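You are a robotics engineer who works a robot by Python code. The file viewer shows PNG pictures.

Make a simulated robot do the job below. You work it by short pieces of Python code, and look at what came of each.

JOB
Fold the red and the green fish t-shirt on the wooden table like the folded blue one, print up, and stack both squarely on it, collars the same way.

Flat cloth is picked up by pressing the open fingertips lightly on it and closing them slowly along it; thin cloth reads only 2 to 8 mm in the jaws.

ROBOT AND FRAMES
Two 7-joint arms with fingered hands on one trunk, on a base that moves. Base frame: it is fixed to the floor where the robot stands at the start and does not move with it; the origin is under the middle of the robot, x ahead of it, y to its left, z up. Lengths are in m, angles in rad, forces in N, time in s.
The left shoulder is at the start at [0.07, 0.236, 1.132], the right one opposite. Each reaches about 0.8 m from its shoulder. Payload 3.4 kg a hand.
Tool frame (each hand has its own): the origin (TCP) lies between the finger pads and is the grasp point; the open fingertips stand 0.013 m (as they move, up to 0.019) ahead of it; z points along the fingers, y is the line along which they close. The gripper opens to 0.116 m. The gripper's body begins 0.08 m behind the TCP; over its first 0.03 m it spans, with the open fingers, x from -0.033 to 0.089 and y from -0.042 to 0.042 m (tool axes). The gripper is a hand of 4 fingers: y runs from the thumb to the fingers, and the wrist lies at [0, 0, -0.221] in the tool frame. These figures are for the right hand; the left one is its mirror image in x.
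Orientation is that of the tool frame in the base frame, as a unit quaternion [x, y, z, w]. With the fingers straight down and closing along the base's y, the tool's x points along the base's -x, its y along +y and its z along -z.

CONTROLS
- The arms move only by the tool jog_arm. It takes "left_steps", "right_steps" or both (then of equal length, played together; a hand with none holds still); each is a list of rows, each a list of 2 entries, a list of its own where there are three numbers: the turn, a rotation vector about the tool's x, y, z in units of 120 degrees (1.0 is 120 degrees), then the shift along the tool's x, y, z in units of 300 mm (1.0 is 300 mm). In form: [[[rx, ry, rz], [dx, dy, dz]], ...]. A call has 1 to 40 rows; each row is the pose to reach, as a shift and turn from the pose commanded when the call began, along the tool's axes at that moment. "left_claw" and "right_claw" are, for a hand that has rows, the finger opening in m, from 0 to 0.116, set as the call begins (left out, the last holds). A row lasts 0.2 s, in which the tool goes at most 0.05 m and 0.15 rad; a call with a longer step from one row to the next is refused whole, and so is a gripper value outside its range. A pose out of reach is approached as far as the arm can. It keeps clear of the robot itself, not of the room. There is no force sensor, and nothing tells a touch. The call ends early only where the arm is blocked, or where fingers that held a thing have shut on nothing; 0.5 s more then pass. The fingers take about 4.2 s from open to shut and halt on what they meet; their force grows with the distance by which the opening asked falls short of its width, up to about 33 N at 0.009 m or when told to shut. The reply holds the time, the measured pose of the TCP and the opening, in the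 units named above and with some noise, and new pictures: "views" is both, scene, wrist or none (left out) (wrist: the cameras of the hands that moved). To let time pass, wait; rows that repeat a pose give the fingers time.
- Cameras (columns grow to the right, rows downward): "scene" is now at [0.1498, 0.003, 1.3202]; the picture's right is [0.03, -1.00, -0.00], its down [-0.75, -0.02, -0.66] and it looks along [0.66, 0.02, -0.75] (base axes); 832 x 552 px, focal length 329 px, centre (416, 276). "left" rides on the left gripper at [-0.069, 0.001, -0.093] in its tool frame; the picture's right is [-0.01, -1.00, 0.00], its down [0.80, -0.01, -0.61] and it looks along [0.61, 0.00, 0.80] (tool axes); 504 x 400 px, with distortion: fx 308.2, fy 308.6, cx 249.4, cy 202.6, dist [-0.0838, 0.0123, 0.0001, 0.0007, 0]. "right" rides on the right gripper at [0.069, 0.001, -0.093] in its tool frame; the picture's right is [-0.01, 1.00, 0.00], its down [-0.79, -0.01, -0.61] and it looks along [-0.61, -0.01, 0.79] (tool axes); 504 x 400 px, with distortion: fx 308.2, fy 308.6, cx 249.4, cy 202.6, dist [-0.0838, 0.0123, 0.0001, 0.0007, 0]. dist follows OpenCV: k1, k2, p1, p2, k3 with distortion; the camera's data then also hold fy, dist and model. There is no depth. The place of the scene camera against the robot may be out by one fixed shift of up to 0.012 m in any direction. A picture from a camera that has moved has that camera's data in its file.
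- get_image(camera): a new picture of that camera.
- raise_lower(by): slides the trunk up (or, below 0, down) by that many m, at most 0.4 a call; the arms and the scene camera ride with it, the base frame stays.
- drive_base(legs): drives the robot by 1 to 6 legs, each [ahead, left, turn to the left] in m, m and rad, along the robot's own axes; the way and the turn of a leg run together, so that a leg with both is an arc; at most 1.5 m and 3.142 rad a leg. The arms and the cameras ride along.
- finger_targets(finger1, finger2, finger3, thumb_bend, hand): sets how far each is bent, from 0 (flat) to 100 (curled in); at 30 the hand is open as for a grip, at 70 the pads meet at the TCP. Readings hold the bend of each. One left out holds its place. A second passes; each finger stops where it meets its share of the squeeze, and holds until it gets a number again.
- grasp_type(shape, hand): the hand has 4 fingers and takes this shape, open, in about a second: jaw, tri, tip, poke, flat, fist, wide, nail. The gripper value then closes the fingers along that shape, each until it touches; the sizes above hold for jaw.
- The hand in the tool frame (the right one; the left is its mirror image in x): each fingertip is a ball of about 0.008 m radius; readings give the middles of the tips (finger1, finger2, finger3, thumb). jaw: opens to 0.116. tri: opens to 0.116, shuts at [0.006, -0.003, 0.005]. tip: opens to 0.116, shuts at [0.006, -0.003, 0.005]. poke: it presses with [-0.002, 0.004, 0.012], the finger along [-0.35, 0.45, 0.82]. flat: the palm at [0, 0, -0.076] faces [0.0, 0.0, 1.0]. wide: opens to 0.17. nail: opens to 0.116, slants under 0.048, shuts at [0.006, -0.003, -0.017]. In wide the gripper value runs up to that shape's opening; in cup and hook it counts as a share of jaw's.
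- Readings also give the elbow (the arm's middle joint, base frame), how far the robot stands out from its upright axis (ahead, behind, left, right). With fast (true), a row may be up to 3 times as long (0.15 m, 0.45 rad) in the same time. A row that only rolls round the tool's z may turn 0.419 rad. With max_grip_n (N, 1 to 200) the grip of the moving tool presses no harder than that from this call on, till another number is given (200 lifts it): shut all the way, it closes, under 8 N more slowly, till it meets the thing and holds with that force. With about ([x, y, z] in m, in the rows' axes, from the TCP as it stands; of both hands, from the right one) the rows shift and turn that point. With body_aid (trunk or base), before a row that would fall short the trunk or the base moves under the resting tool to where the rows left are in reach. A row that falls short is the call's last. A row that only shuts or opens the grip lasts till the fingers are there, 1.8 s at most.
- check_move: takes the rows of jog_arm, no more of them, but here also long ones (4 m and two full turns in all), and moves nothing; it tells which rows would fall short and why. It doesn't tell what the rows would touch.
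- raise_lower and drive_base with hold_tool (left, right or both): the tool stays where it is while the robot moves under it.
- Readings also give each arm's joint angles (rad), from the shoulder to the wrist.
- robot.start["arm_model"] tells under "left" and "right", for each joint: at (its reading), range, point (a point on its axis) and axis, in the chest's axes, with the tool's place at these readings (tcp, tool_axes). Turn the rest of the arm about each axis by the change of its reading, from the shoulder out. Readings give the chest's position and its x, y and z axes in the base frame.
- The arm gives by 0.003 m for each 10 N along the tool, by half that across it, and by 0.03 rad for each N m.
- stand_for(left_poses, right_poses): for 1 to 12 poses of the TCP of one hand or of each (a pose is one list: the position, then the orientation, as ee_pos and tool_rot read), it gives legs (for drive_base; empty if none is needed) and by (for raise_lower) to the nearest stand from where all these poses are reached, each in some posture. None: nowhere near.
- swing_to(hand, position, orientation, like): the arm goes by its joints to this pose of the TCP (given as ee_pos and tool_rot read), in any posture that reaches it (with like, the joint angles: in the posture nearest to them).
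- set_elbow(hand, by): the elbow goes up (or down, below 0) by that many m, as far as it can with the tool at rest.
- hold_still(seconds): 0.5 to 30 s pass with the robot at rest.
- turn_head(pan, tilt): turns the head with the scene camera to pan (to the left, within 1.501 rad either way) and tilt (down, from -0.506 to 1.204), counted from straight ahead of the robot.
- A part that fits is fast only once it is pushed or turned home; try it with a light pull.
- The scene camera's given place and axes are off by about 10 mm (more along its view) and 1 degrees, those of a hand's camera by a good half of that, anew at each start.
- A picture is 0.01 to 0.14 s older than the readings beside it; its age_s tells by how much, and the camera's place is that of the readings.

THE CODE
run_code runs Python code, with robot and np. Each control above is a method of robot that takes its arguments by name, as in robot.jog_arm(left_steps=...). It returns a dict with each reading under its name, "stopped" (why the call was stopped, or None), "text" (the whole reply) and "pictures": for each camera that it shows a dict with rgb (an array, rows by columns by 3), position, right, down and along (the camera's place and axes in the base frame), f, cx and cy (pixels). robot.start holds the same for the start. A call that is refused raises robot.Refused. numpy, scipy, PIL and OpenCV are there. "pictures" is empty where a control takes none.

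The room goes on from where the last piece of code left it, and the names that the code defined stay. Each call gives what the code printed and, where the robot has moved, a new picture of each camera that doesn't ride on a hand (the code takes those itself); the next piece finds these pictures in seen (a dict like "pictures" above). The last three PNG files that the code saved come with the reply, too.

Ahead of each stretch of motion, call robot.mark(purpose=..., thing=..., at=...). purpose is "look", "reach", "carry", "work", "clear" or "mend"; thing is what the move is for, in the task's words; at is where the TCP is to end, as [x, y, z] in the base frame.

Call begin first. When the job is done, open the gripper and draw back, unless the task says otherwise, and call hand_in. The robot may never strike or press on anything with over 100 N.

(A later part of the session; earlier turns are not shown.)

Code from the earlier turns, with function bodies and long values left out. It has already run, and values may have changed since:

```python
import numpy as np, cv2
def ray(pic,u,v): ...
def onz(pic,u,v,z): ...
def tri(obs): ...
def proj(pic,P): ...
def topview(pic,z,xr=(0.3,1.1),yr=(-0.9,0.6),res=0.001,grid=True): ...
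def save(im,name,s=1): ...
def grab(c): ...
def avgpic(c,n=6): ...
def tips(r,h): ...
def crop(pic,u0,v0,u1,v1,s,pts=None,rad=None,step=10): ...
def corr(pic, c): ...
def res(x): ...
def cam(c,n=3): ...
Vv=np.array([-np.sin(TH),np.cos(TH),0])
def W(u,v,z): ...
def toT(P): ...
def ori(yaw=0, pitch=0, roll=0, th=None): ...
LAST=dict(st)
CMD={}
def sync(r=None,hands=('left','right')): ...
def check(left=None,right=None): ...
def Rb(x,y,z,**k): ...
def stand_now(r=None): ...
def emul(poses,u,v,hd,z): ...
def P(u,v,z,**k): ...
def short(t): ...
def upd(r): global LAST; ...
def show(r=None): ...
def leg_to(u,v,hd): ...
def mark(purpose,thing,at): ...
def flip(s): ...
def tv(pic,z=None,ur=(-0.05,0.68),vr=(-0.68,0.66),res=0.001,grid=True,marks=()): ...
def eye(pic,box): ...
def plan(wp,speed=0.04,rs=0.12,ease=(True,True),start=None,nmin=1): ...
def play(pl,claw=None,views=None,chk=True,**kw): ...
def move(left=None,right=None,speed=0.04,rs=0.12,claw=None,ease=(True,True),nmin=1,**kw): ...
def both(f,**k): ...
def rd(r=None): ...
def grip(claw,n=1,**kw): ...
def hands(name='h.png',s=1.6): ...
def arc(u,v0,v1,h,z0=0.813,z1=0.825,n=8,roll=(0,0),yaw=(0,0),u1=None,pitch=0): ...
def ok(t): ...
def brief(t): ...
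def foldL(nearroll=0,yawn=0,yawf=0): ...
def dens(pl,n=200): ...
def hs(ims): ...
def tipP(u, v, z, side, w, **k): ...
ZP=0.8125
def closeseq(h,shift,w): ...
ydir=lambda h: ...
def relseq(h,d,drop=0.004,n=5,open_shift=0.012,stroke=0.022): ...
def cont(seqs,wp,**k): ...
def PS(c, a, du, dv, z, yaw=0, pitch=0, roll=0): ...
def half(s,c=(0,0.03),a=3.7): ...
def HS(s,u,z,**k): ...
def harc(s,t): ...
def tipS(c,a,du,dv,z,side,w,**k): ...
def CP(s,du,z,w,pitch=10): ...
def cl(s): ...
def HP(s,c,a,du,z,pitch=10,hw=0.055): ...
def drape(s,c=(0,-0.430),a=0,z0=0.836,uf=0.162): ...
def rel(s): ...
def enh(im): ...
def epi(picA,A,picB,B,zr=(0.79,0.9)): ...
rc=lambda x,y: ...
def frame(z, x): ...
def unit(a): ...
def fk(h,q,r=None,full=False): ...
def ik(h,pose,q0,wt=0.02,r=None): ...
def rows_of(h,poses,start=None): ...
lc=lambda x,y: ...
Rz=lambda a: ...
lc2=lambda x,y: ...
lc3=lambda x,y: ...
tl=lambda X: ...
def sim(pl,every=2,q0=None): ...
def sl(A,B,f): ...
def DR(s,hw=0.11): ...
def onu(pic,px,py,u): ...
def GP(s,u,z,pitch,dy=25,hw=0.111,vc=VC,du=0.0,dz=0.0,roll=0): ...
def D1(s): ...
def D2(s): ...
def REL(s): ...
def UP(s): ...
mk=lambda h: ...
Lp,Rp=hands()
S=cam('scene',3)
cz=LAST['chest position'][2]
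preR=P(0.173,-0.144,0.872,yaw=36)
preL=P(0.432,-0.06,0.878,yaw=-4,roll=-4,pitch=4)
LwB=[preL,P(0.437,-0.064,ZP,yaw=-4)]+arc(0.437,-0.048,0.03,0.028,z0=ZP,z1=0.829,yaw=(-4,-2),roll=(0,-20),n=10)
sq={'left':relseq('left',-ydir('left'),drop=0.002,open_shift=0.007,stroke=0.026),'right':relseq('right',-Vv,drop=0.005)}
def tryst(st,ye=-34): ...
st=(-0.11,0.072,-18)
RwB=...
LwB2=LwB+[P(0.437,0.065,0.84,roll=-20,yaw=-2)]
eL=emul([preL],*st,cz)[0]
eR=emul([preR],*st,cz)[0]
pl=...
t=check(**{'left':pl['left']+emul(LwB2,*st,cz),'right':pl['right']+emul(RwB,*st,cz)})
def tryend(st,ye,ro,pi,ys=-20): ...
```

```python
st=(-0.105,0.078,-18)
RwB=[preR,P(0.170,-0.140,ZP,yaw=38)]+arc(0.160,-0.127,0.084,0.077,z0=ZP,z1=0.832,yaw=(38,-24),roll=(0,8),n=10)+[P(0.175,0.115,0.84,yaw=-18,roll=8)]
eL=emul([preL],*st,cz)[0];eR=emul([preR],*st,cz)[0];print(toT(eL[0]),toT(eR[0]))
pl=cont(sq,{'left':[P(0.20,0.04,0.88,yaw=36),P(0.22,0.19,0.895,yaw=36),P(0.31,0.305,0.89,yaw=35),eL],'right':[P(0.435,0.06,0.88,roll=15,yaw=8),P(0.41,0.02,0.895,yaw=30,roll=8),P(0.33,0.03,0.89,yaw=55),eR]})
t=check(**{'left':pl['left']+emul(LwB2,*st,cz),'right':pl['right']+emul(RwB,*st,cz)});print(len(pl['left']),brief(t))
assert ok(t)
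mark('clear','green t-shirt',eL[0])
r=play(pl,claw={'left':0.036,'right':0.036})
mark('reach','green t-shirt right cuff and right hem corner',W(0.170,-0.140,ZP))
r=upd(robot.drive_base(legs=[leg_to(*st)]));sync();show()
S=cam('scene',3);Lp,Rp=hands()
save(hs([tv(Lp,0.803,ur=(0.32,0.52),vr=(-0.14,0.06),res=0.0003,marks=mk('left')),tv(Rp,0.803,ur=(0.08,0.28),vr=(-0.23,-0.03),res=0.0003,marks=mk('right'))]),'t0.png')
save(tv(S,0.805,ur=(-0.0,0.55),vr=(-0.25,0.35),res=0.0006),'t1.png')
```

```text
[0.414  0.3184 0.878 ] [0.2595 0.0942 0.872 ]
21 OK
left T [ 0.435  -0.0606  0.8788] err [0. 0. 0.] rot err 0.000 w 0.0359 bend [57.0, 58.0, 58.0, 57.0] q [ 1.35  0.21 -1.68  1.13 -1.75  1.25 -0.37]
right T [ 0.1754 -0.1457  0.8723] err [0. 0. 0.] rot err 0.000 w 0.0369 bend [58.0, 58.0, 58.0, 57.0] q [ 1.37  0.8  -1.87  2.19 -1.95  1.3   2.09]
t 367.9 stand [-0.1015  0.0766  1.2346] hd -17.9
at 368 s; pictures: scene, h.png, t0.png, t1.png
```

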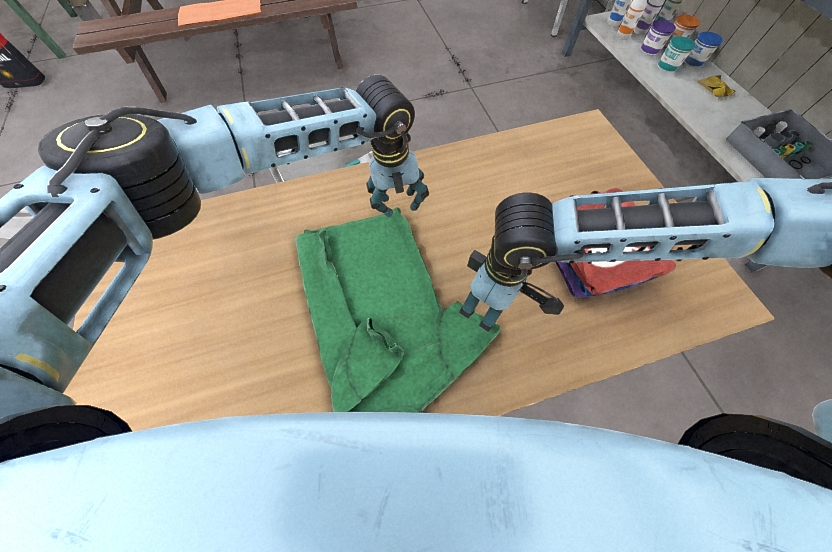

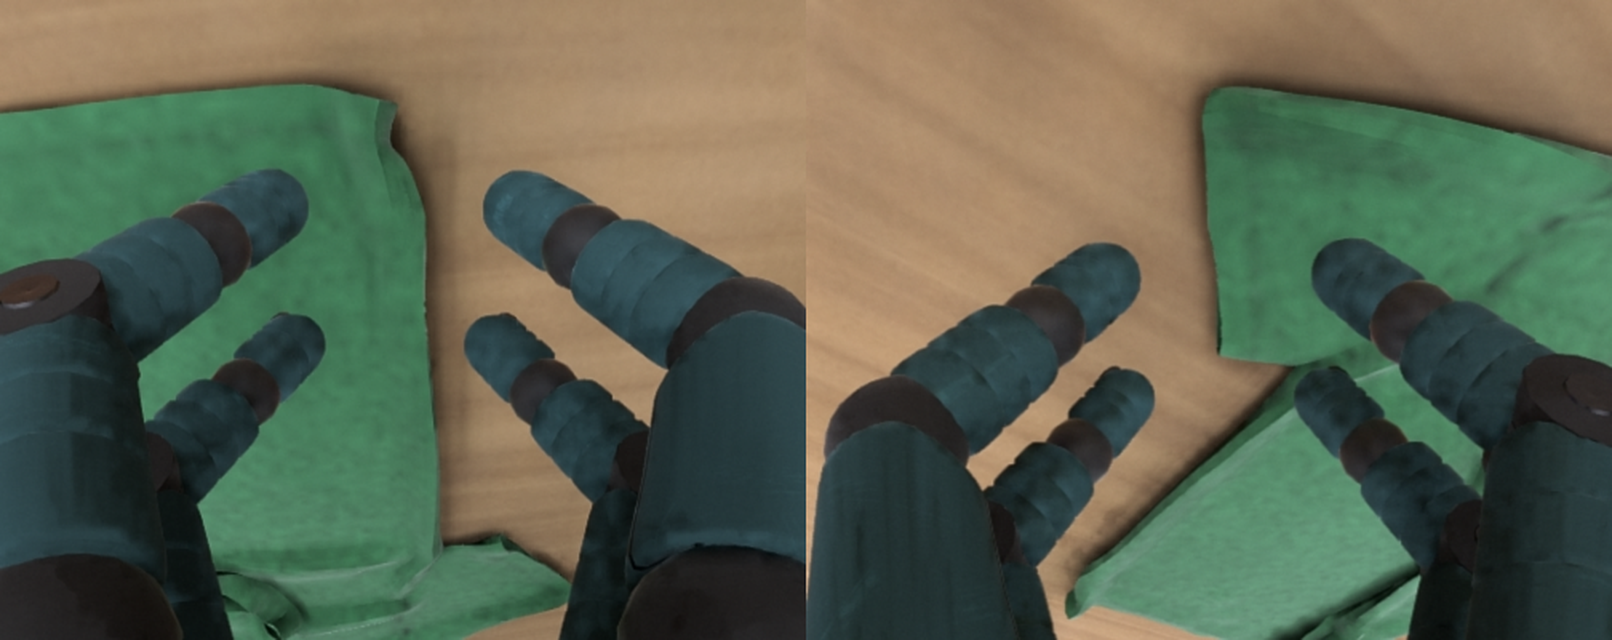

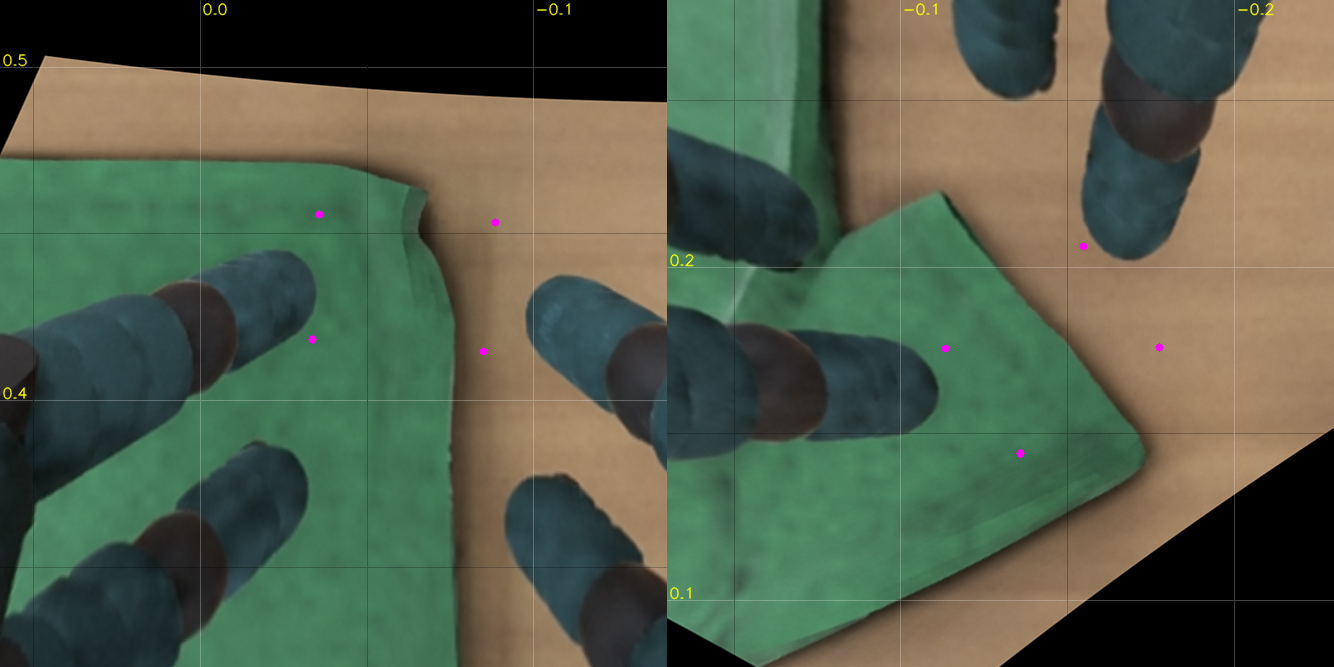

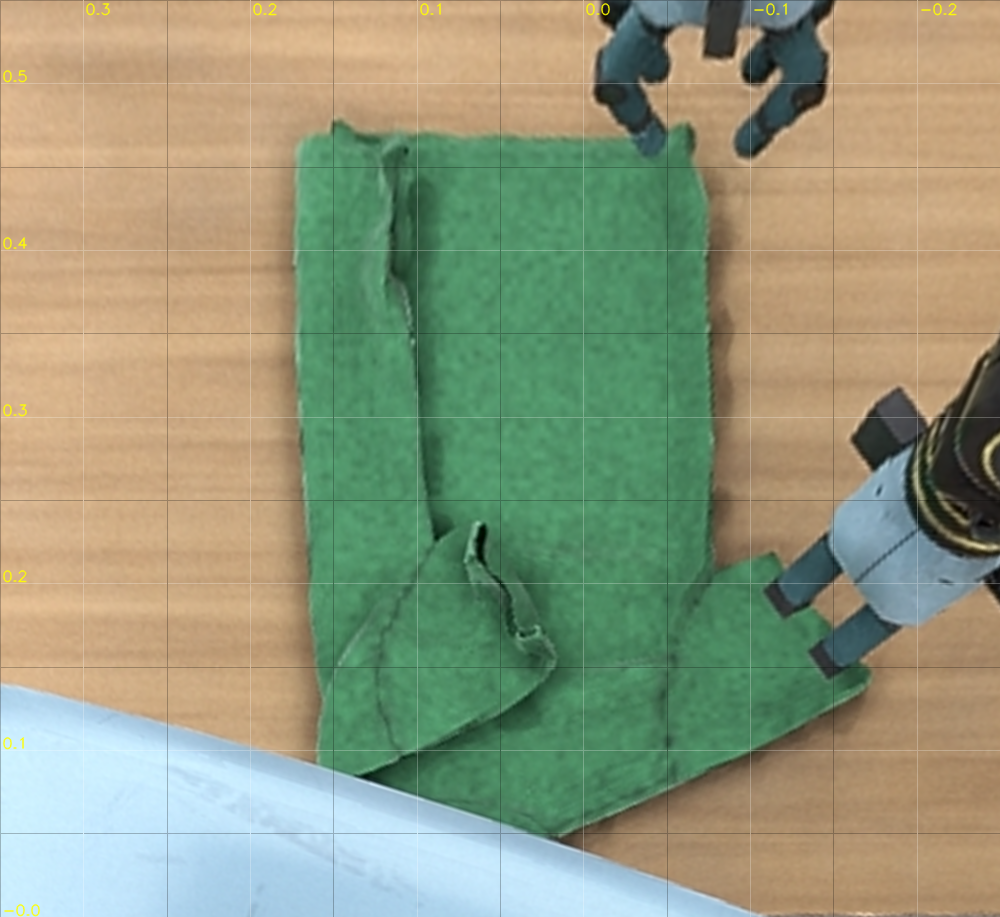

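```python
S=cam('scene',4);Lp=cam('left',3);Rp=cam('right',3)
save(crop(S,290,215,430,380,6),'a.png');save(hs([crop(Lp,100,320,240,400,6),crop(Rp,330,320,430,400,6)]),'b.png')
print(toT(S['position']),toT(Lp['position']),toT(Rp['position']))
```

```text
[0.0102 0.0363 1.4107] [ 0.4899 -0.0584  0.9738] [ 0.1168 -0.1913  0.9575]
at 368 s; pictures: a.png, b.png
```

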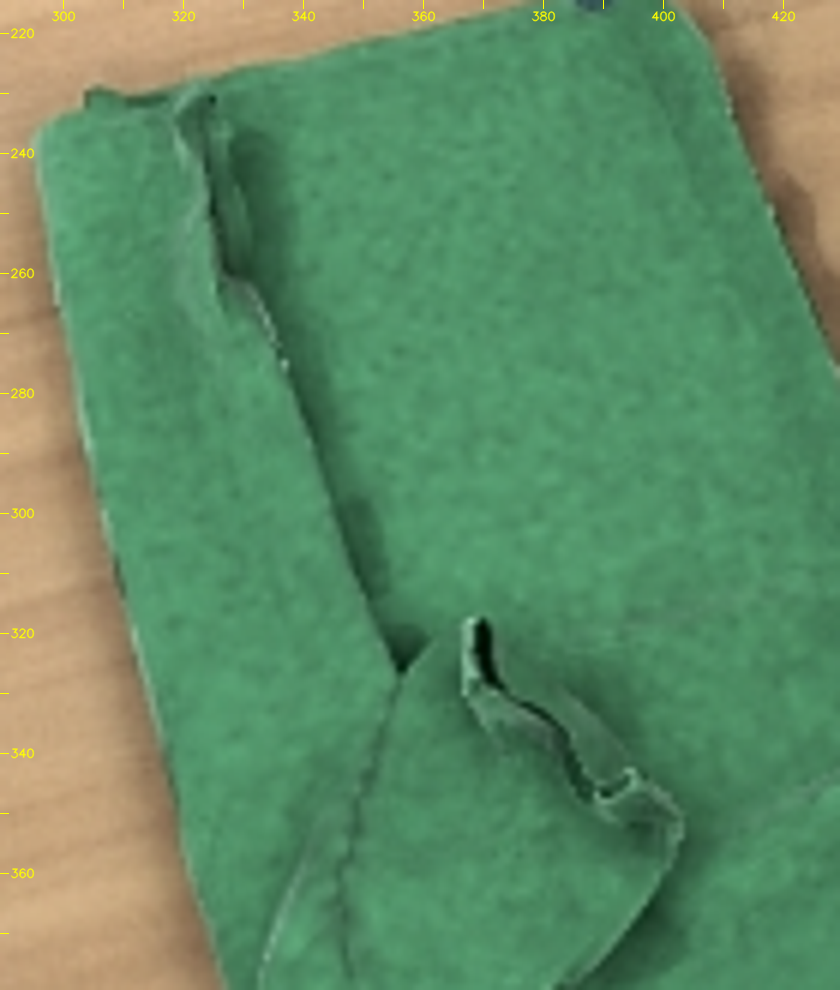

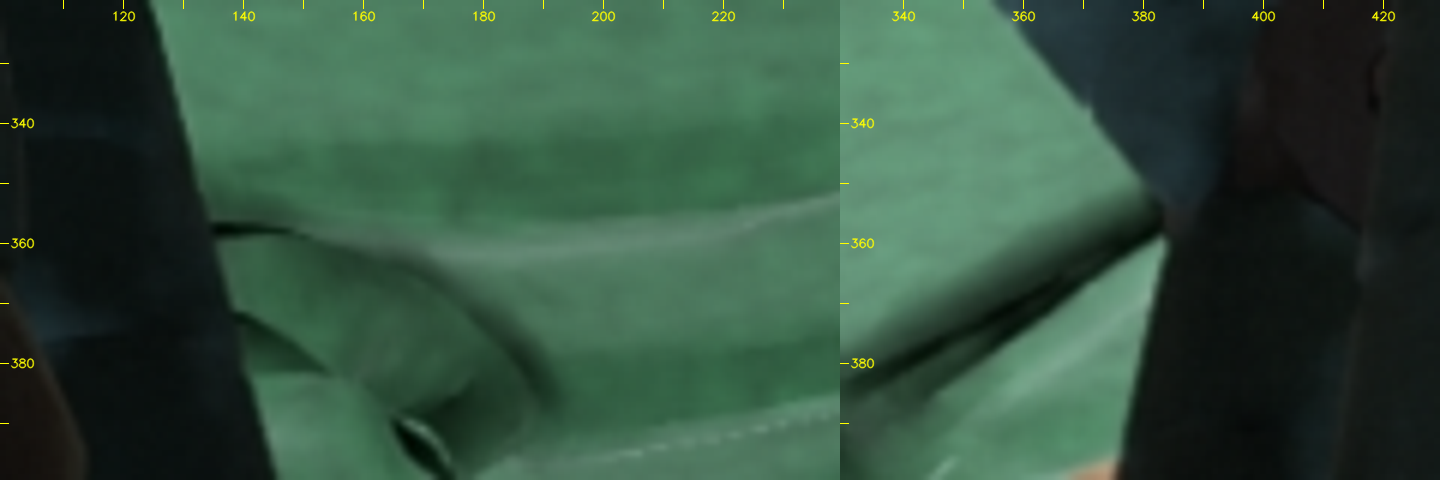

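```python
rim=[(369,318),(369,328),(376,333),(383,337),(389,348),(395,344)]
epi(Lp,[(139,373),(148,377),(156,382),(165,389),(172,397)],S,rim,zr=(0.8,0.87))
for uv in rim+[(403,352),(386,331),(361,321),(324,232),(325,250),(328,260),(337,275)]: print(uv,toT(onz(S,*uv,0.835)).round(3),toT(onz(S,*uv,0.815)).round(3))
```

```text
(139, 373) [0.1991 0.0555 0.8161] [0.0, 0.0]
(148, 377) [0.1915 0.0486 0.8167] [0.0001, 0.0001]
(156, 382) [0.1798 0.0434 0.8164] [0.0, 0.0]
(165, 389) [0.1656 0.0374 0.8173] [0.0, 0.0]
(172, 397) [0.1658 0.0291 0.8261] [0.0001, 0.0001]
(369, 318) [0.225 0.06  0.835] [0.232 0.061 0.815]
(369, 328) [0.206 0.065 0.835] [0.213 0.066 0.815]
(376, 333) [0.193 0.055 0.835] [0.2   0.056 0.815]
(383, 337) [0.182 0.045 0.835] [0.188 0.045 0.815]
(389, 348) [0.16  0.04  0.835] [0.165 0.04  0.815]
(395, 344) [0.164 0.028 0.835] [0.169 0.028 0.815]
(403, 352) [0.146 0.018 0.835] [0.151 0.018 0.815]
(386, 331) [0.191 0.037 0.835] [0.198 0.037 0.815]
(361, 321) [0.223 0.076 0.835] [0.231 0.077 0.815]
(324, 232) [0.436 0.105 0.835] [0.451 0.108 0.815]
(325, 250) [0.392 0.111 0.835] [0.405 0.114 0.815]
(328, 260) [0.367 0.11  0.835] [0.38  0.112 0.815]
(337, 275) [0.329 0.099 0.835] [0.34  0.101 0.815]
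at 368 s; pictures: none, as the robot has not moved
```

```python
RwB=[P(0.168,-0.136,ZP,yaw=38)]+arc(0.158,-0.1234,0.081,0.077,z0=ZP,z1=0.832,yaw=(38,-24),roll=(0,8),n=10)+[P(0.175,0.115,0.84,yaw=-18,roll=8)]
LwB=[P(0.439,-0.060,ZP,yaw=-2)]+arc(0.4396,-0.044,0.036,0.026,z0=ZP,z1=0.828,yaw=(-2,-2),roll=(0,-20),n=10)+[P(0.437,0.075,0.84,roll=-20,yaw=-2)]
t=check(LwB,RwB);print(brief(t));assert ok(t)
r=move(left=[P(0.439,-0.061,0.83,yaw=-2),LwB[0]],right=[P(0.168,-0.136,0.826,yaw=38),RwB[0]],speed=0.018);rd()
r=play({h:closeseq(h,0.016*ydir(h),0.037) for h in ('left','right')},claw={'left':0.0,'right':0.0});rd()
Lp,Rp=hands();print(toT(CMD['left'][0]),toT(CMD['right'][0]))
```

```text
OK
left cmd z 0.8125 err [ 0.0001 -0.0003  0.0025] rot [ 0.    -0.002  0.003] w 0.0364 bend [58.0, 58.0, 58.0, 57.0] tipz [0.8101 0.8102 0.811  0.8093]
right cmd z 0.8125 err [-0.0006  0.0006  0.002 ] rot [-0.004  0.     0.005] w 0.0369 bend [58.0, 58.0, 58.0, 57.0] tipz [0.8103 0.8105 0.8095 0.8109]
left cmd z 0.8125 err [ 0.0002 -0.      0.0012] rot [ 0.002 -0.002  0.001] w 0.0034 bend [66.0, 69.0, 72.0, 70.0] tipz [0.8107 0.8115 0.8122 0.8104]
right cmd z 0.8125 err [-0.0002  0.0008  0.0031] rot [-0.004 -0.001  0.003] w 0.0 bend [69.0, 70.0, 70.0, 70.0] tipz [0.8098 0.8106 0.809  0.8093]
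[ 0.4396 -0.044   0.8125] [ 0.1581 -0.1234  0.8125]
at 372 s; pictures: scene, h.png
```

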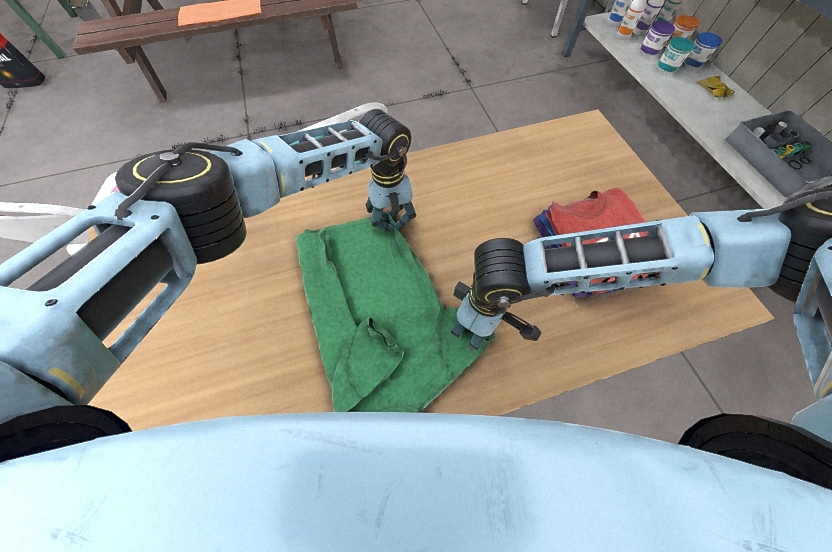

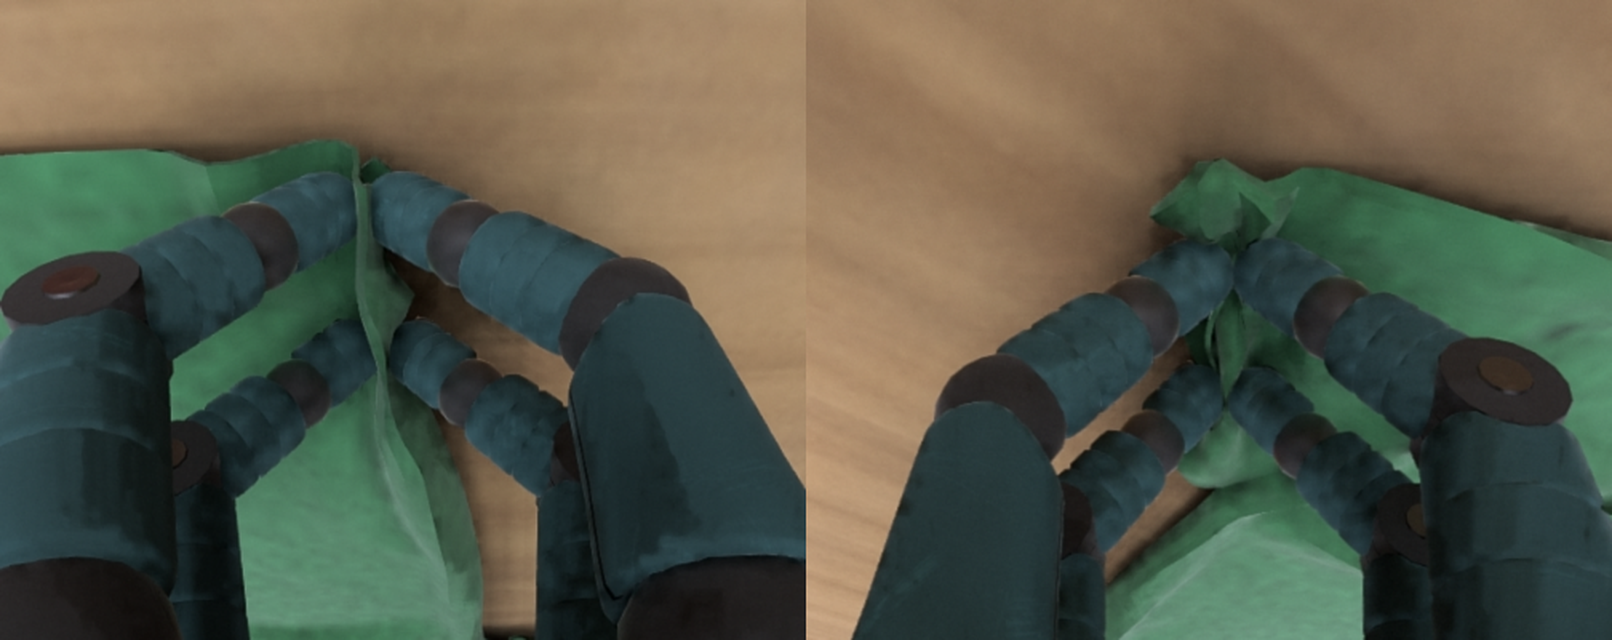

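```python
mark('work','green t-shirt: fold the right side in',W(0.158,0.081,0.832))
r=move(left=LwB[1:-1],right=RwB[1:-1],speed=0.02);rd();show()
Lp,Rp=hands();S=cam('scene',3);save(tv(S,0.805,ur=(-0.0,0.55),vr=(-0.25,0.35),res=0.0006),'t0.png')
```

```text
left cmd z 0.8280 err [ 0.0004  0.0004 -0.0001] rot [-0.001  0.003  0.   ] w 0.0036 bend [67.0, 69.0, 72.0, 70.0] tipz [0.8205 0.8221 0.828  0.8258]
right cmd z 0.8320 err [ 0.0002  0.0014 -0.0002] rot [ 0.003 -0.002 -0.002] w 0.0 bend [69.0, 70.0, 70.0, 70.0] tipz [0.8283 0.8267 0.8234 0.8268]
left T [0.4401 0.0363 0.8279] err [ 0.0004  0.0004 -0.0001] rot err 0.003 w 0.0036 bend [67.0, 69.0, 72.0, 70.0] q [ 1.16  0.66 -1.6   1.39 -1.66  0.94 -0.6 ]
right T [0.1583 0.0824 0.8318] err [ 0.0002  0.0014 -0.0002] rot err 0.005 w 0.0 bend [69.0, 70.0, 70.0, 70.0] q [ 0.34  0.07 -1.22  1.86 -2.7   1.78  3.01]
t 376.6 stand [-0.1015  0.0791  1.235 ] hd -17.9
at 377 s; pictures: scene, h.png, t0.png
```

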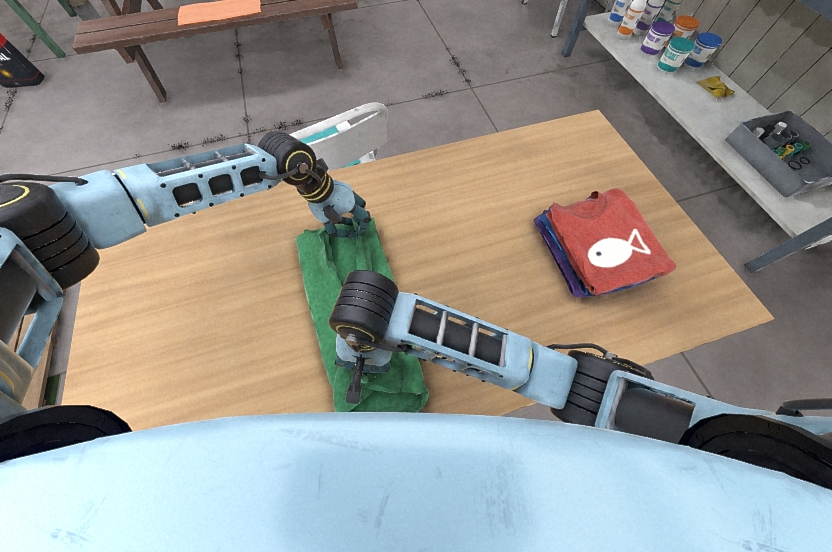

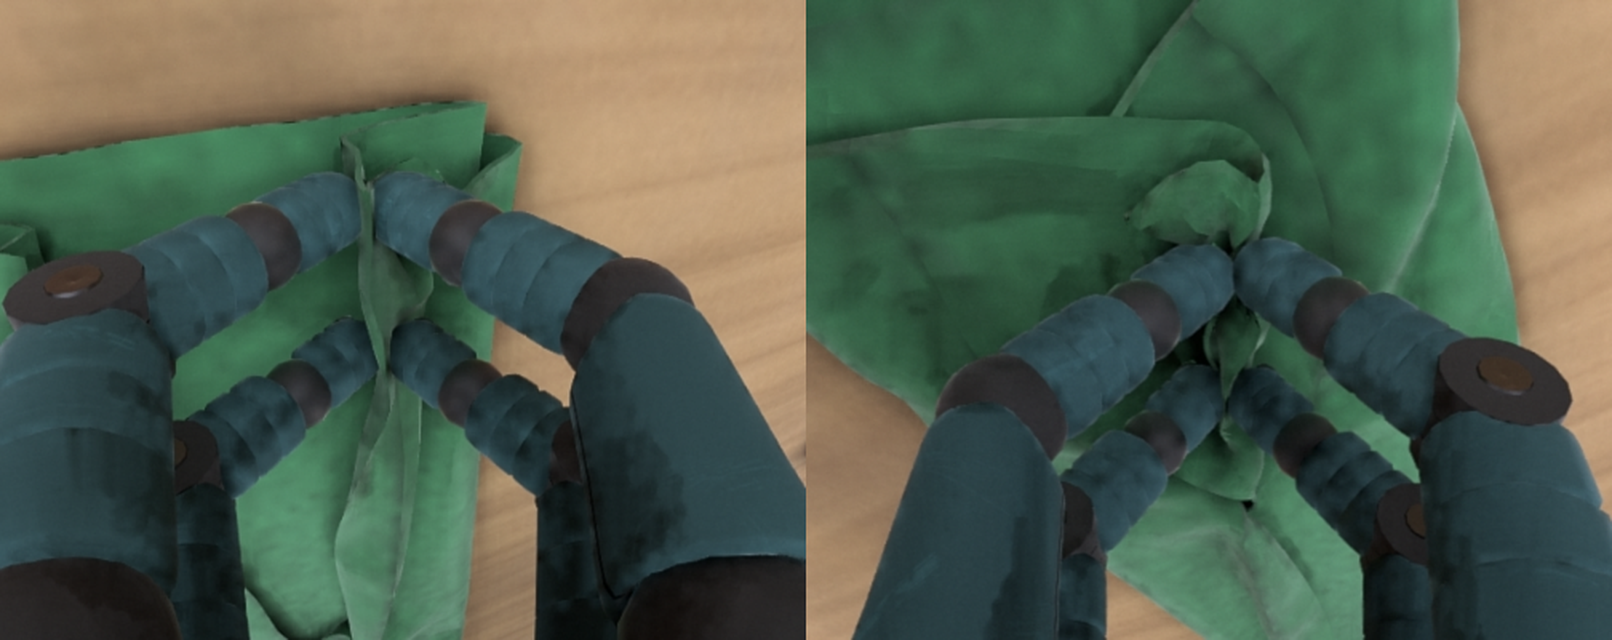

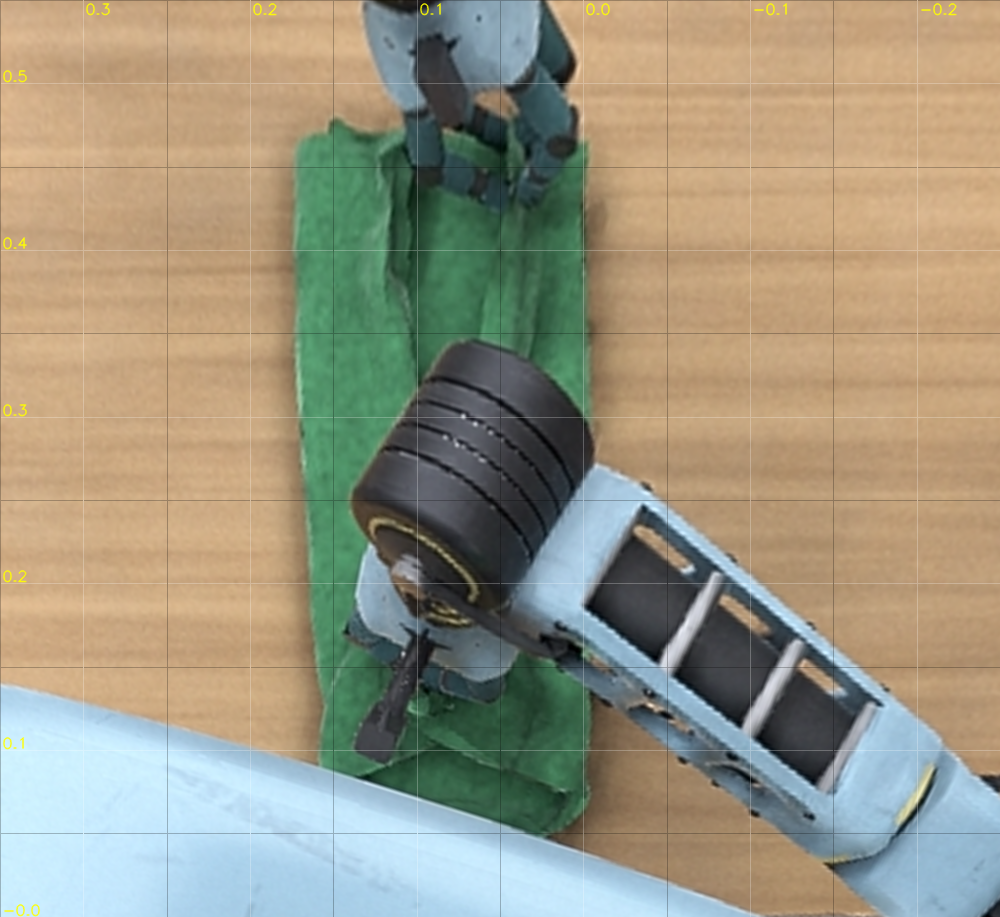

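```python
st=(-0.112,0.08,0);cz=LAST['chest position'][2]
CG=(0,0.080);AG=1.0
def GS(s,u,z,hw=0.05,**k):
    k.setdefault('roll',-s*9);return PS(CG,AG,u,s*hw,z,yaw=k.pop('yaw',90),**k)
preS={s:GS(s,0.115,0.885,hw=0.07,pitch=-10) for s in (1,-1)}
eL=emul([preS[1]],*st,cz)[0];eR=emul([preS[-1]],*st,cz)[0];print(toT(eL[0]),toT(eR[0]))
back={'left':[P(0.4396,0.035,0.828,yaw=-2,roll=-20),P(0.4396,0.034,0.828,yaw=-2,roll=-20)],'right':[P(0.157,0.074,0.831,yaw=-23,roll=8),P(0.156,0.067,0.830,yaw=-22,roll=8)]}
old=dict(CMD)
for h in back: CMD[h]=back[h][-1]
sq={'left':relseq('left',Vv,drop=0.004,open_shift=0.008,stroke=0.03),'right':relseq('right',ydir('right'),drop=0.0,open_shift=0.008,stroke=0.032)}
CMD.update(old)
pl=cont(sq,{'left':[P(0.42,0.10,0.885,roll=-15,yaw=10),P(0.31,0.14,0.905,yaw=40,roll=-10),P(0.20,0.11,0.895,yaw=62,roll=-9,pitch=-6),eL],'right':[P(0.172,0.085,0.885,yaw=-8,roll=8),P(0.16,0.0,0.90,yaw=30,roll=8,pitch=-5),P(0.12,-0.05,0.895,yaw=60,roll=9,pitch=-9),eR]})
def harcG(s,t,u0=0.09,u1=0.422): 
    f=(1-np.cos(t))/2
    return GS(s,u0+(u1-u0)*f,0.816+0.02*f+0.125*np.sin(t),pitch=-15*np.sin(t))
fut={s:emul([GS(s,0.074,0.845),GS(s,0.074,0.816)]+[harcG(s,t) for t in np.linspace(0,np.pi,7)]+[GS(s,0.48,0.85,pitch=15)],*st,cz) for s in (1,-1)}
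t=check(back['left']+pl['left']+fut[1],back['right']+pl['right']+fut[-1]);print(len(pl['left']),brief(t))
assert ok(t)
mark('work','green t-shirt: set the right fold to width',back['right'][-1][0])
r=play(back,chk=False)
mark('clear','green t-shirt',eR[0])
r=play(pl,claw={'left':0.036,'right':0.036})
S=cam('scene',3);save(tv(S,0.806,ur=(-0.0,0.55),vr=(-0.2,0.35),res=0.0006),'t1.png')
mark('reach','green t-shirt shoulders',GS(1,0.074,0.816)[0])
r=upd(robot.drive_base(legs=[leg_to(*st)]));sync();show()
S=cam('scene',3);save(tv(S,0.806,ur=(-0.0,0.55),vr=(-0.2,0.35),res=0.0006),'t0.png');Lp,Rp=hands()
```

```text
[0.1355 0.0782 0.885 ] [ 0.0948 -0.0557  0.885 ]
23 OK
left T [0.1153 0.1531 0.8845] err [0. 0. 0.] rot err 0.000 w 0.0372 bend [58.0, 58.0, 57.0, 57.0] q [ 1.09  0.79 -1.68  2.38 -1.97  1.35  1.61]
right T [0.1202 0.0131 0.8846] err [0. 0. 0.] rot err 0.000 w 0.0354 bend [58.0, 58.0, 58.0, 58.0] q [ 0.72  0.74 -1.33  2.36 -2.08  1.59  1.47]
t 386.5 stand [-0.1098  0.0763  1.2341] hd 0.8
at 387 s; pictures: scene, t1.png, t0.png, h.png
```

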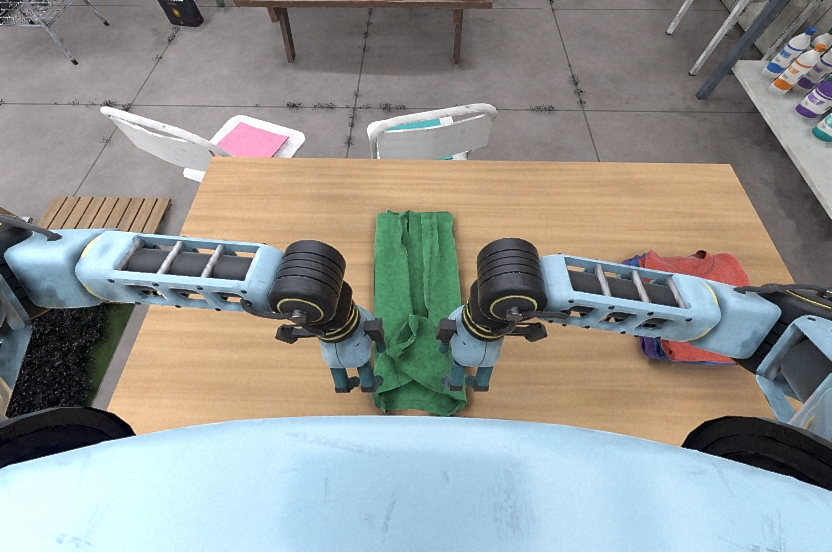

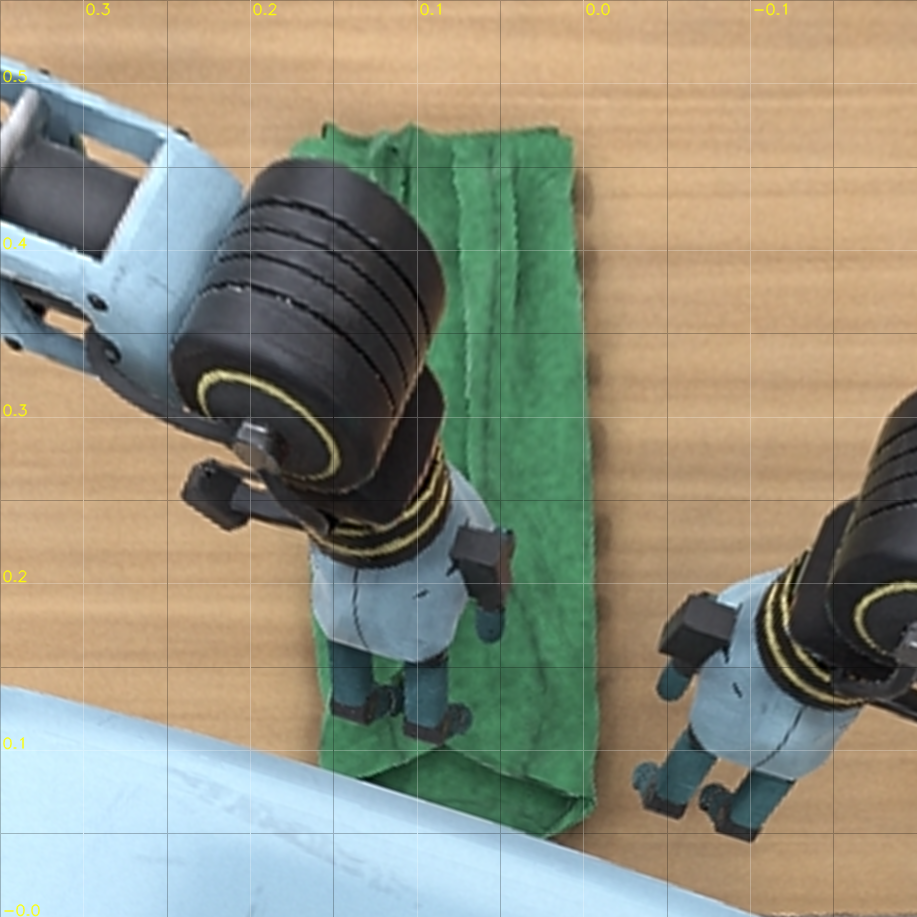

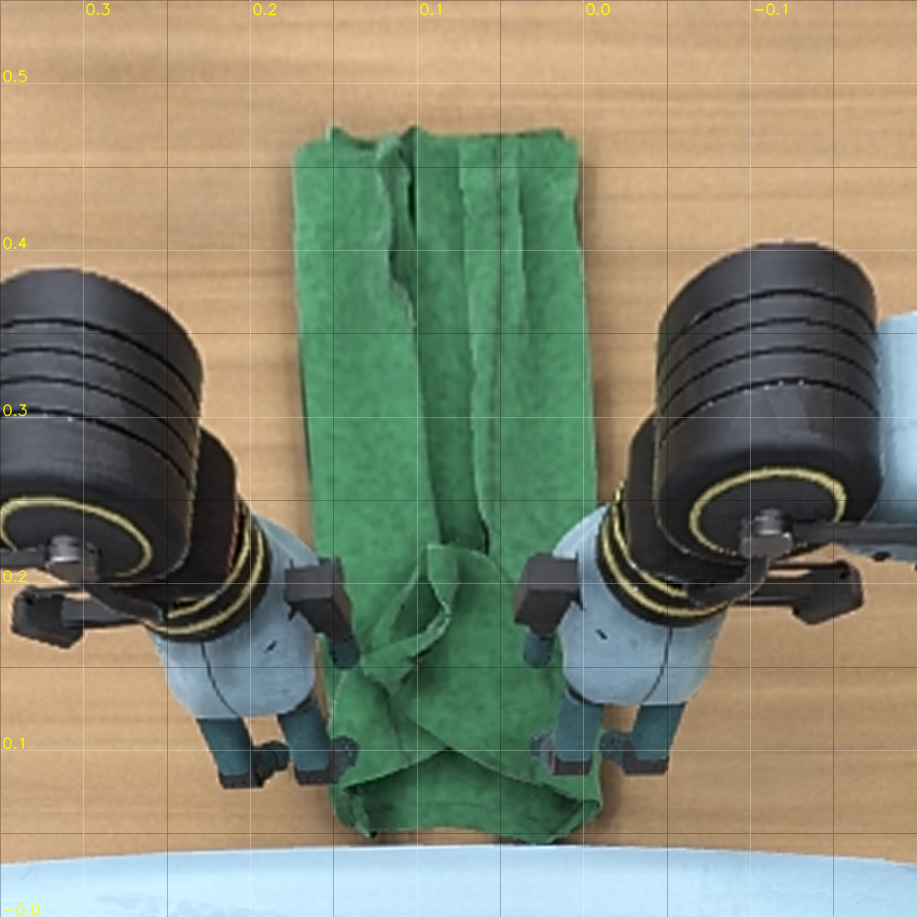

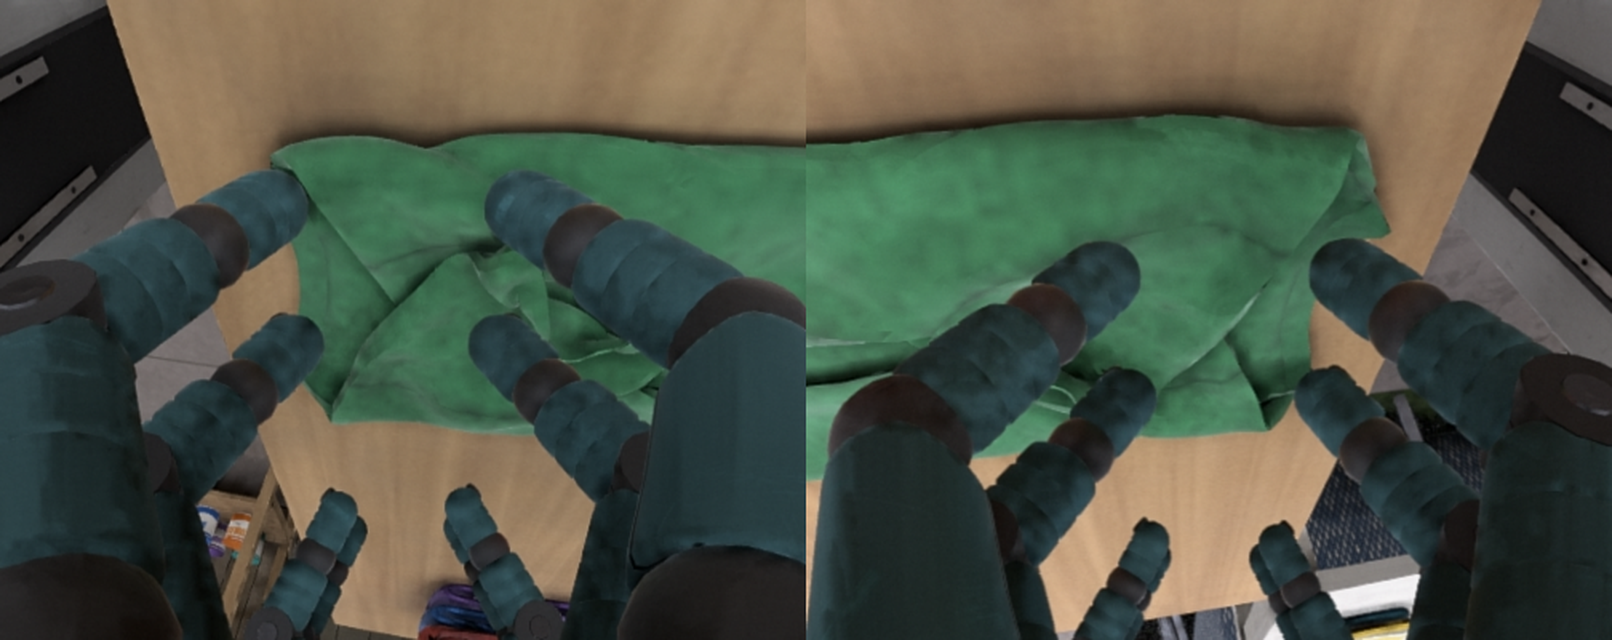

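```python
CG=(0,0.0665);AG=2.6
r=both(lambda s:[GS(s,0.082,0.866,hw=0.056,pitch=-7),GS(s,0.070,0.845,pitch=-2)],speed=0.025);rd()
Lp,Rp=hands()
mm=mk('left')+mk('right')
save(hs([tv(Lp,0.806,ur=(0.0,0.18),vr=(-0.04,0.18),res=0.0003,marks=mm),tv(Rp,0.806,ur=(0.0,0.18),vr=(-0.04,0.18),res=0.0003,marks=mm)]),'t0.png')
```

```text
left cmd z 0.8450 err [-0.0007  0.0001  0.0004] rot [-0.     0.003  0.002] w 0.0372 bend [58.0, 58.0, 57.0, 57.0] tipz [0.8388 0.8454 0.844  0.8371]
right cmd z 0.8450 err [-0.0007  0.0006  0.0004] rot [-0.     0.003  0.001] w 0.0354 bend [58.0, 58.0, 58.0, 58.0] tipz [0.8383 0.8447 0.8427 0.8371]
at 389 s; pictures: scene, h.png, t0.png
```

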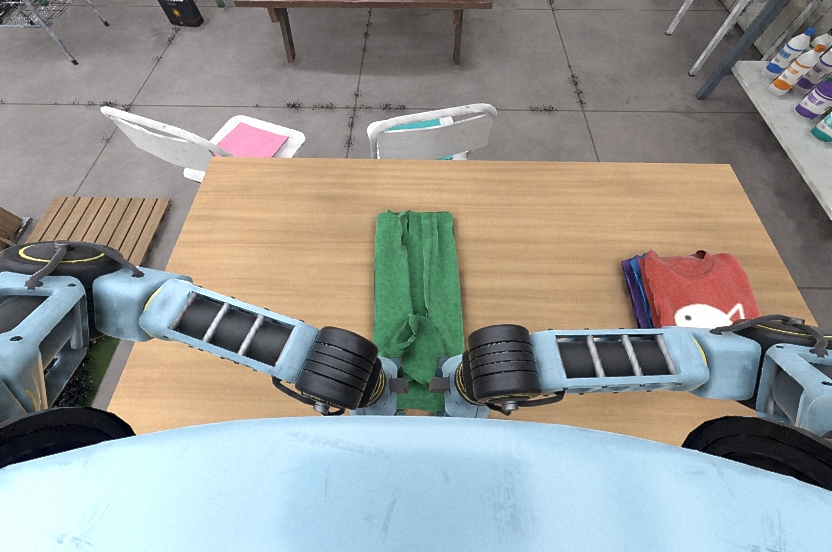

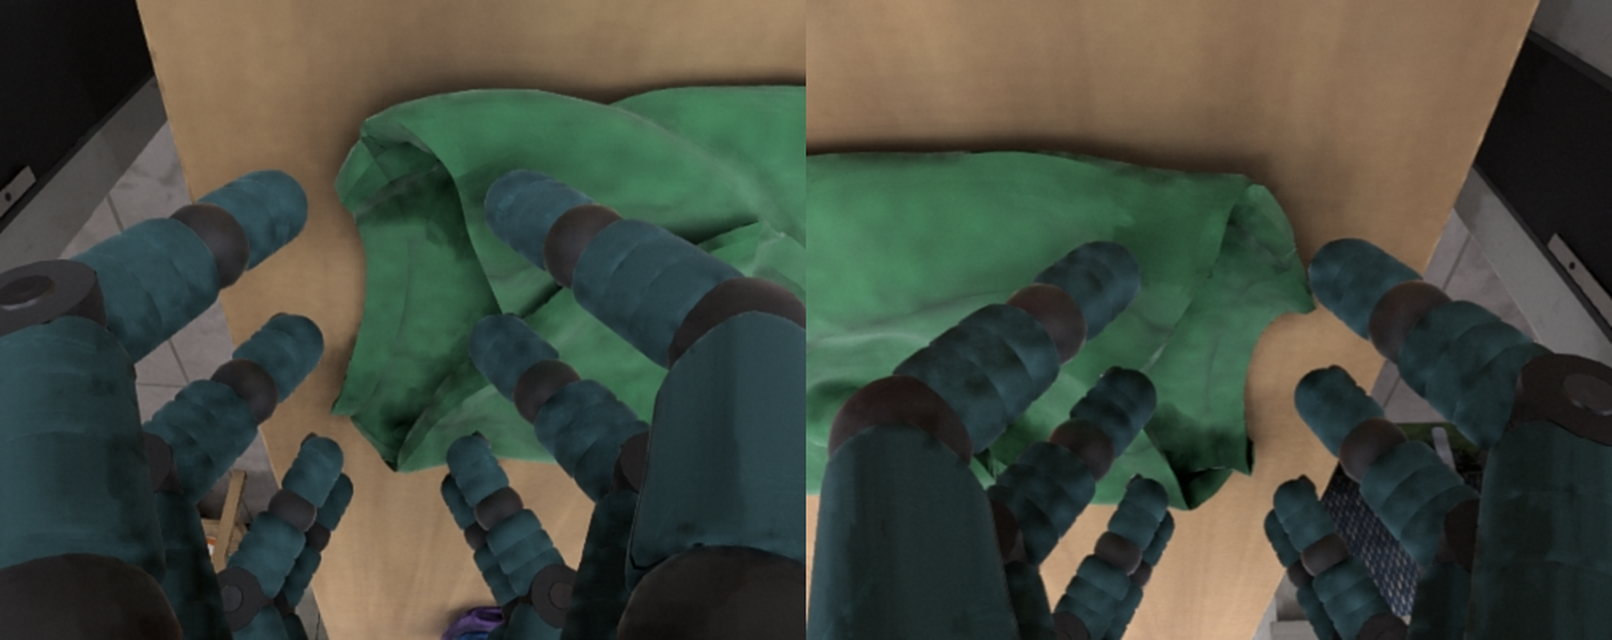

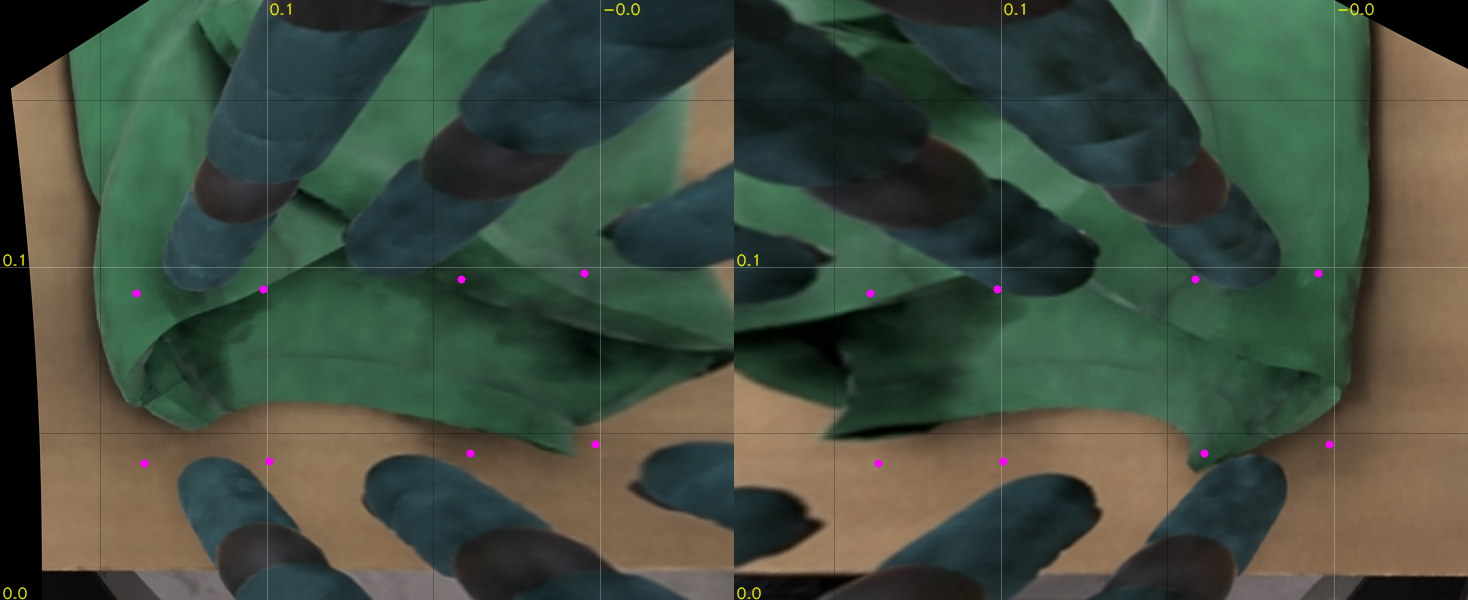

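```python
r=move(left=[GS(1,0.078,0.826),GS(1,0.078,0.816)],right=[GS(-1,0.071,0.826),GS(-1,0.071,0.816)],speed=0.015);rd()
r=play({h:closeseq(h,-0.016*ydir(h),0.037) for h in ('left','right')},claw={'left':0.0,'right':0.0});rd()
Lp,Rp=hands();print(toT(CMD['left'][0]),toT(CMD['right'][0]))
```

```text
left cmd z 0.8160 err [-0.0002  0.0001  0.0031] rot [ 0.004  0.    -0.002] w 0.0377 bend [58.0, 58.0, 57.0, 57.0] tipz [0.8116 0.8181 0.8186 0.8123]
right cmd z 0.8160 err [-0.0003  0.0014  0.0029] rot [ 0.004 -0.002  0.002] w 0.0359 bend [58.0, 58.0, 58.0, 57.0] tipz [0.8107 0.8173 0.8173 0.8118]
left cmd z 0.8160 err [-0.0017 -0.0002  0.0028] rot [ 0.004  0.    -0.002] w 0.0133 bend [72.0, 66.0, 73.0, 59.0] tipz [0.8092 0.8164 0.817  0.8124]
right cmd z 0.8160 err [-0.0002  0.0013  0.0018] rot [ 0.001 -0.002  0.002] w 0.0052 bend [72.0, 71.0, 71.0, 64.0] tipz [0.8101 0.8153 0.8146 0.812 ]
[0.0916 0.1207 0.816 ] [0.0892 0.0205 0.816 ]
at 392 s; pictures: scene, h.png
```

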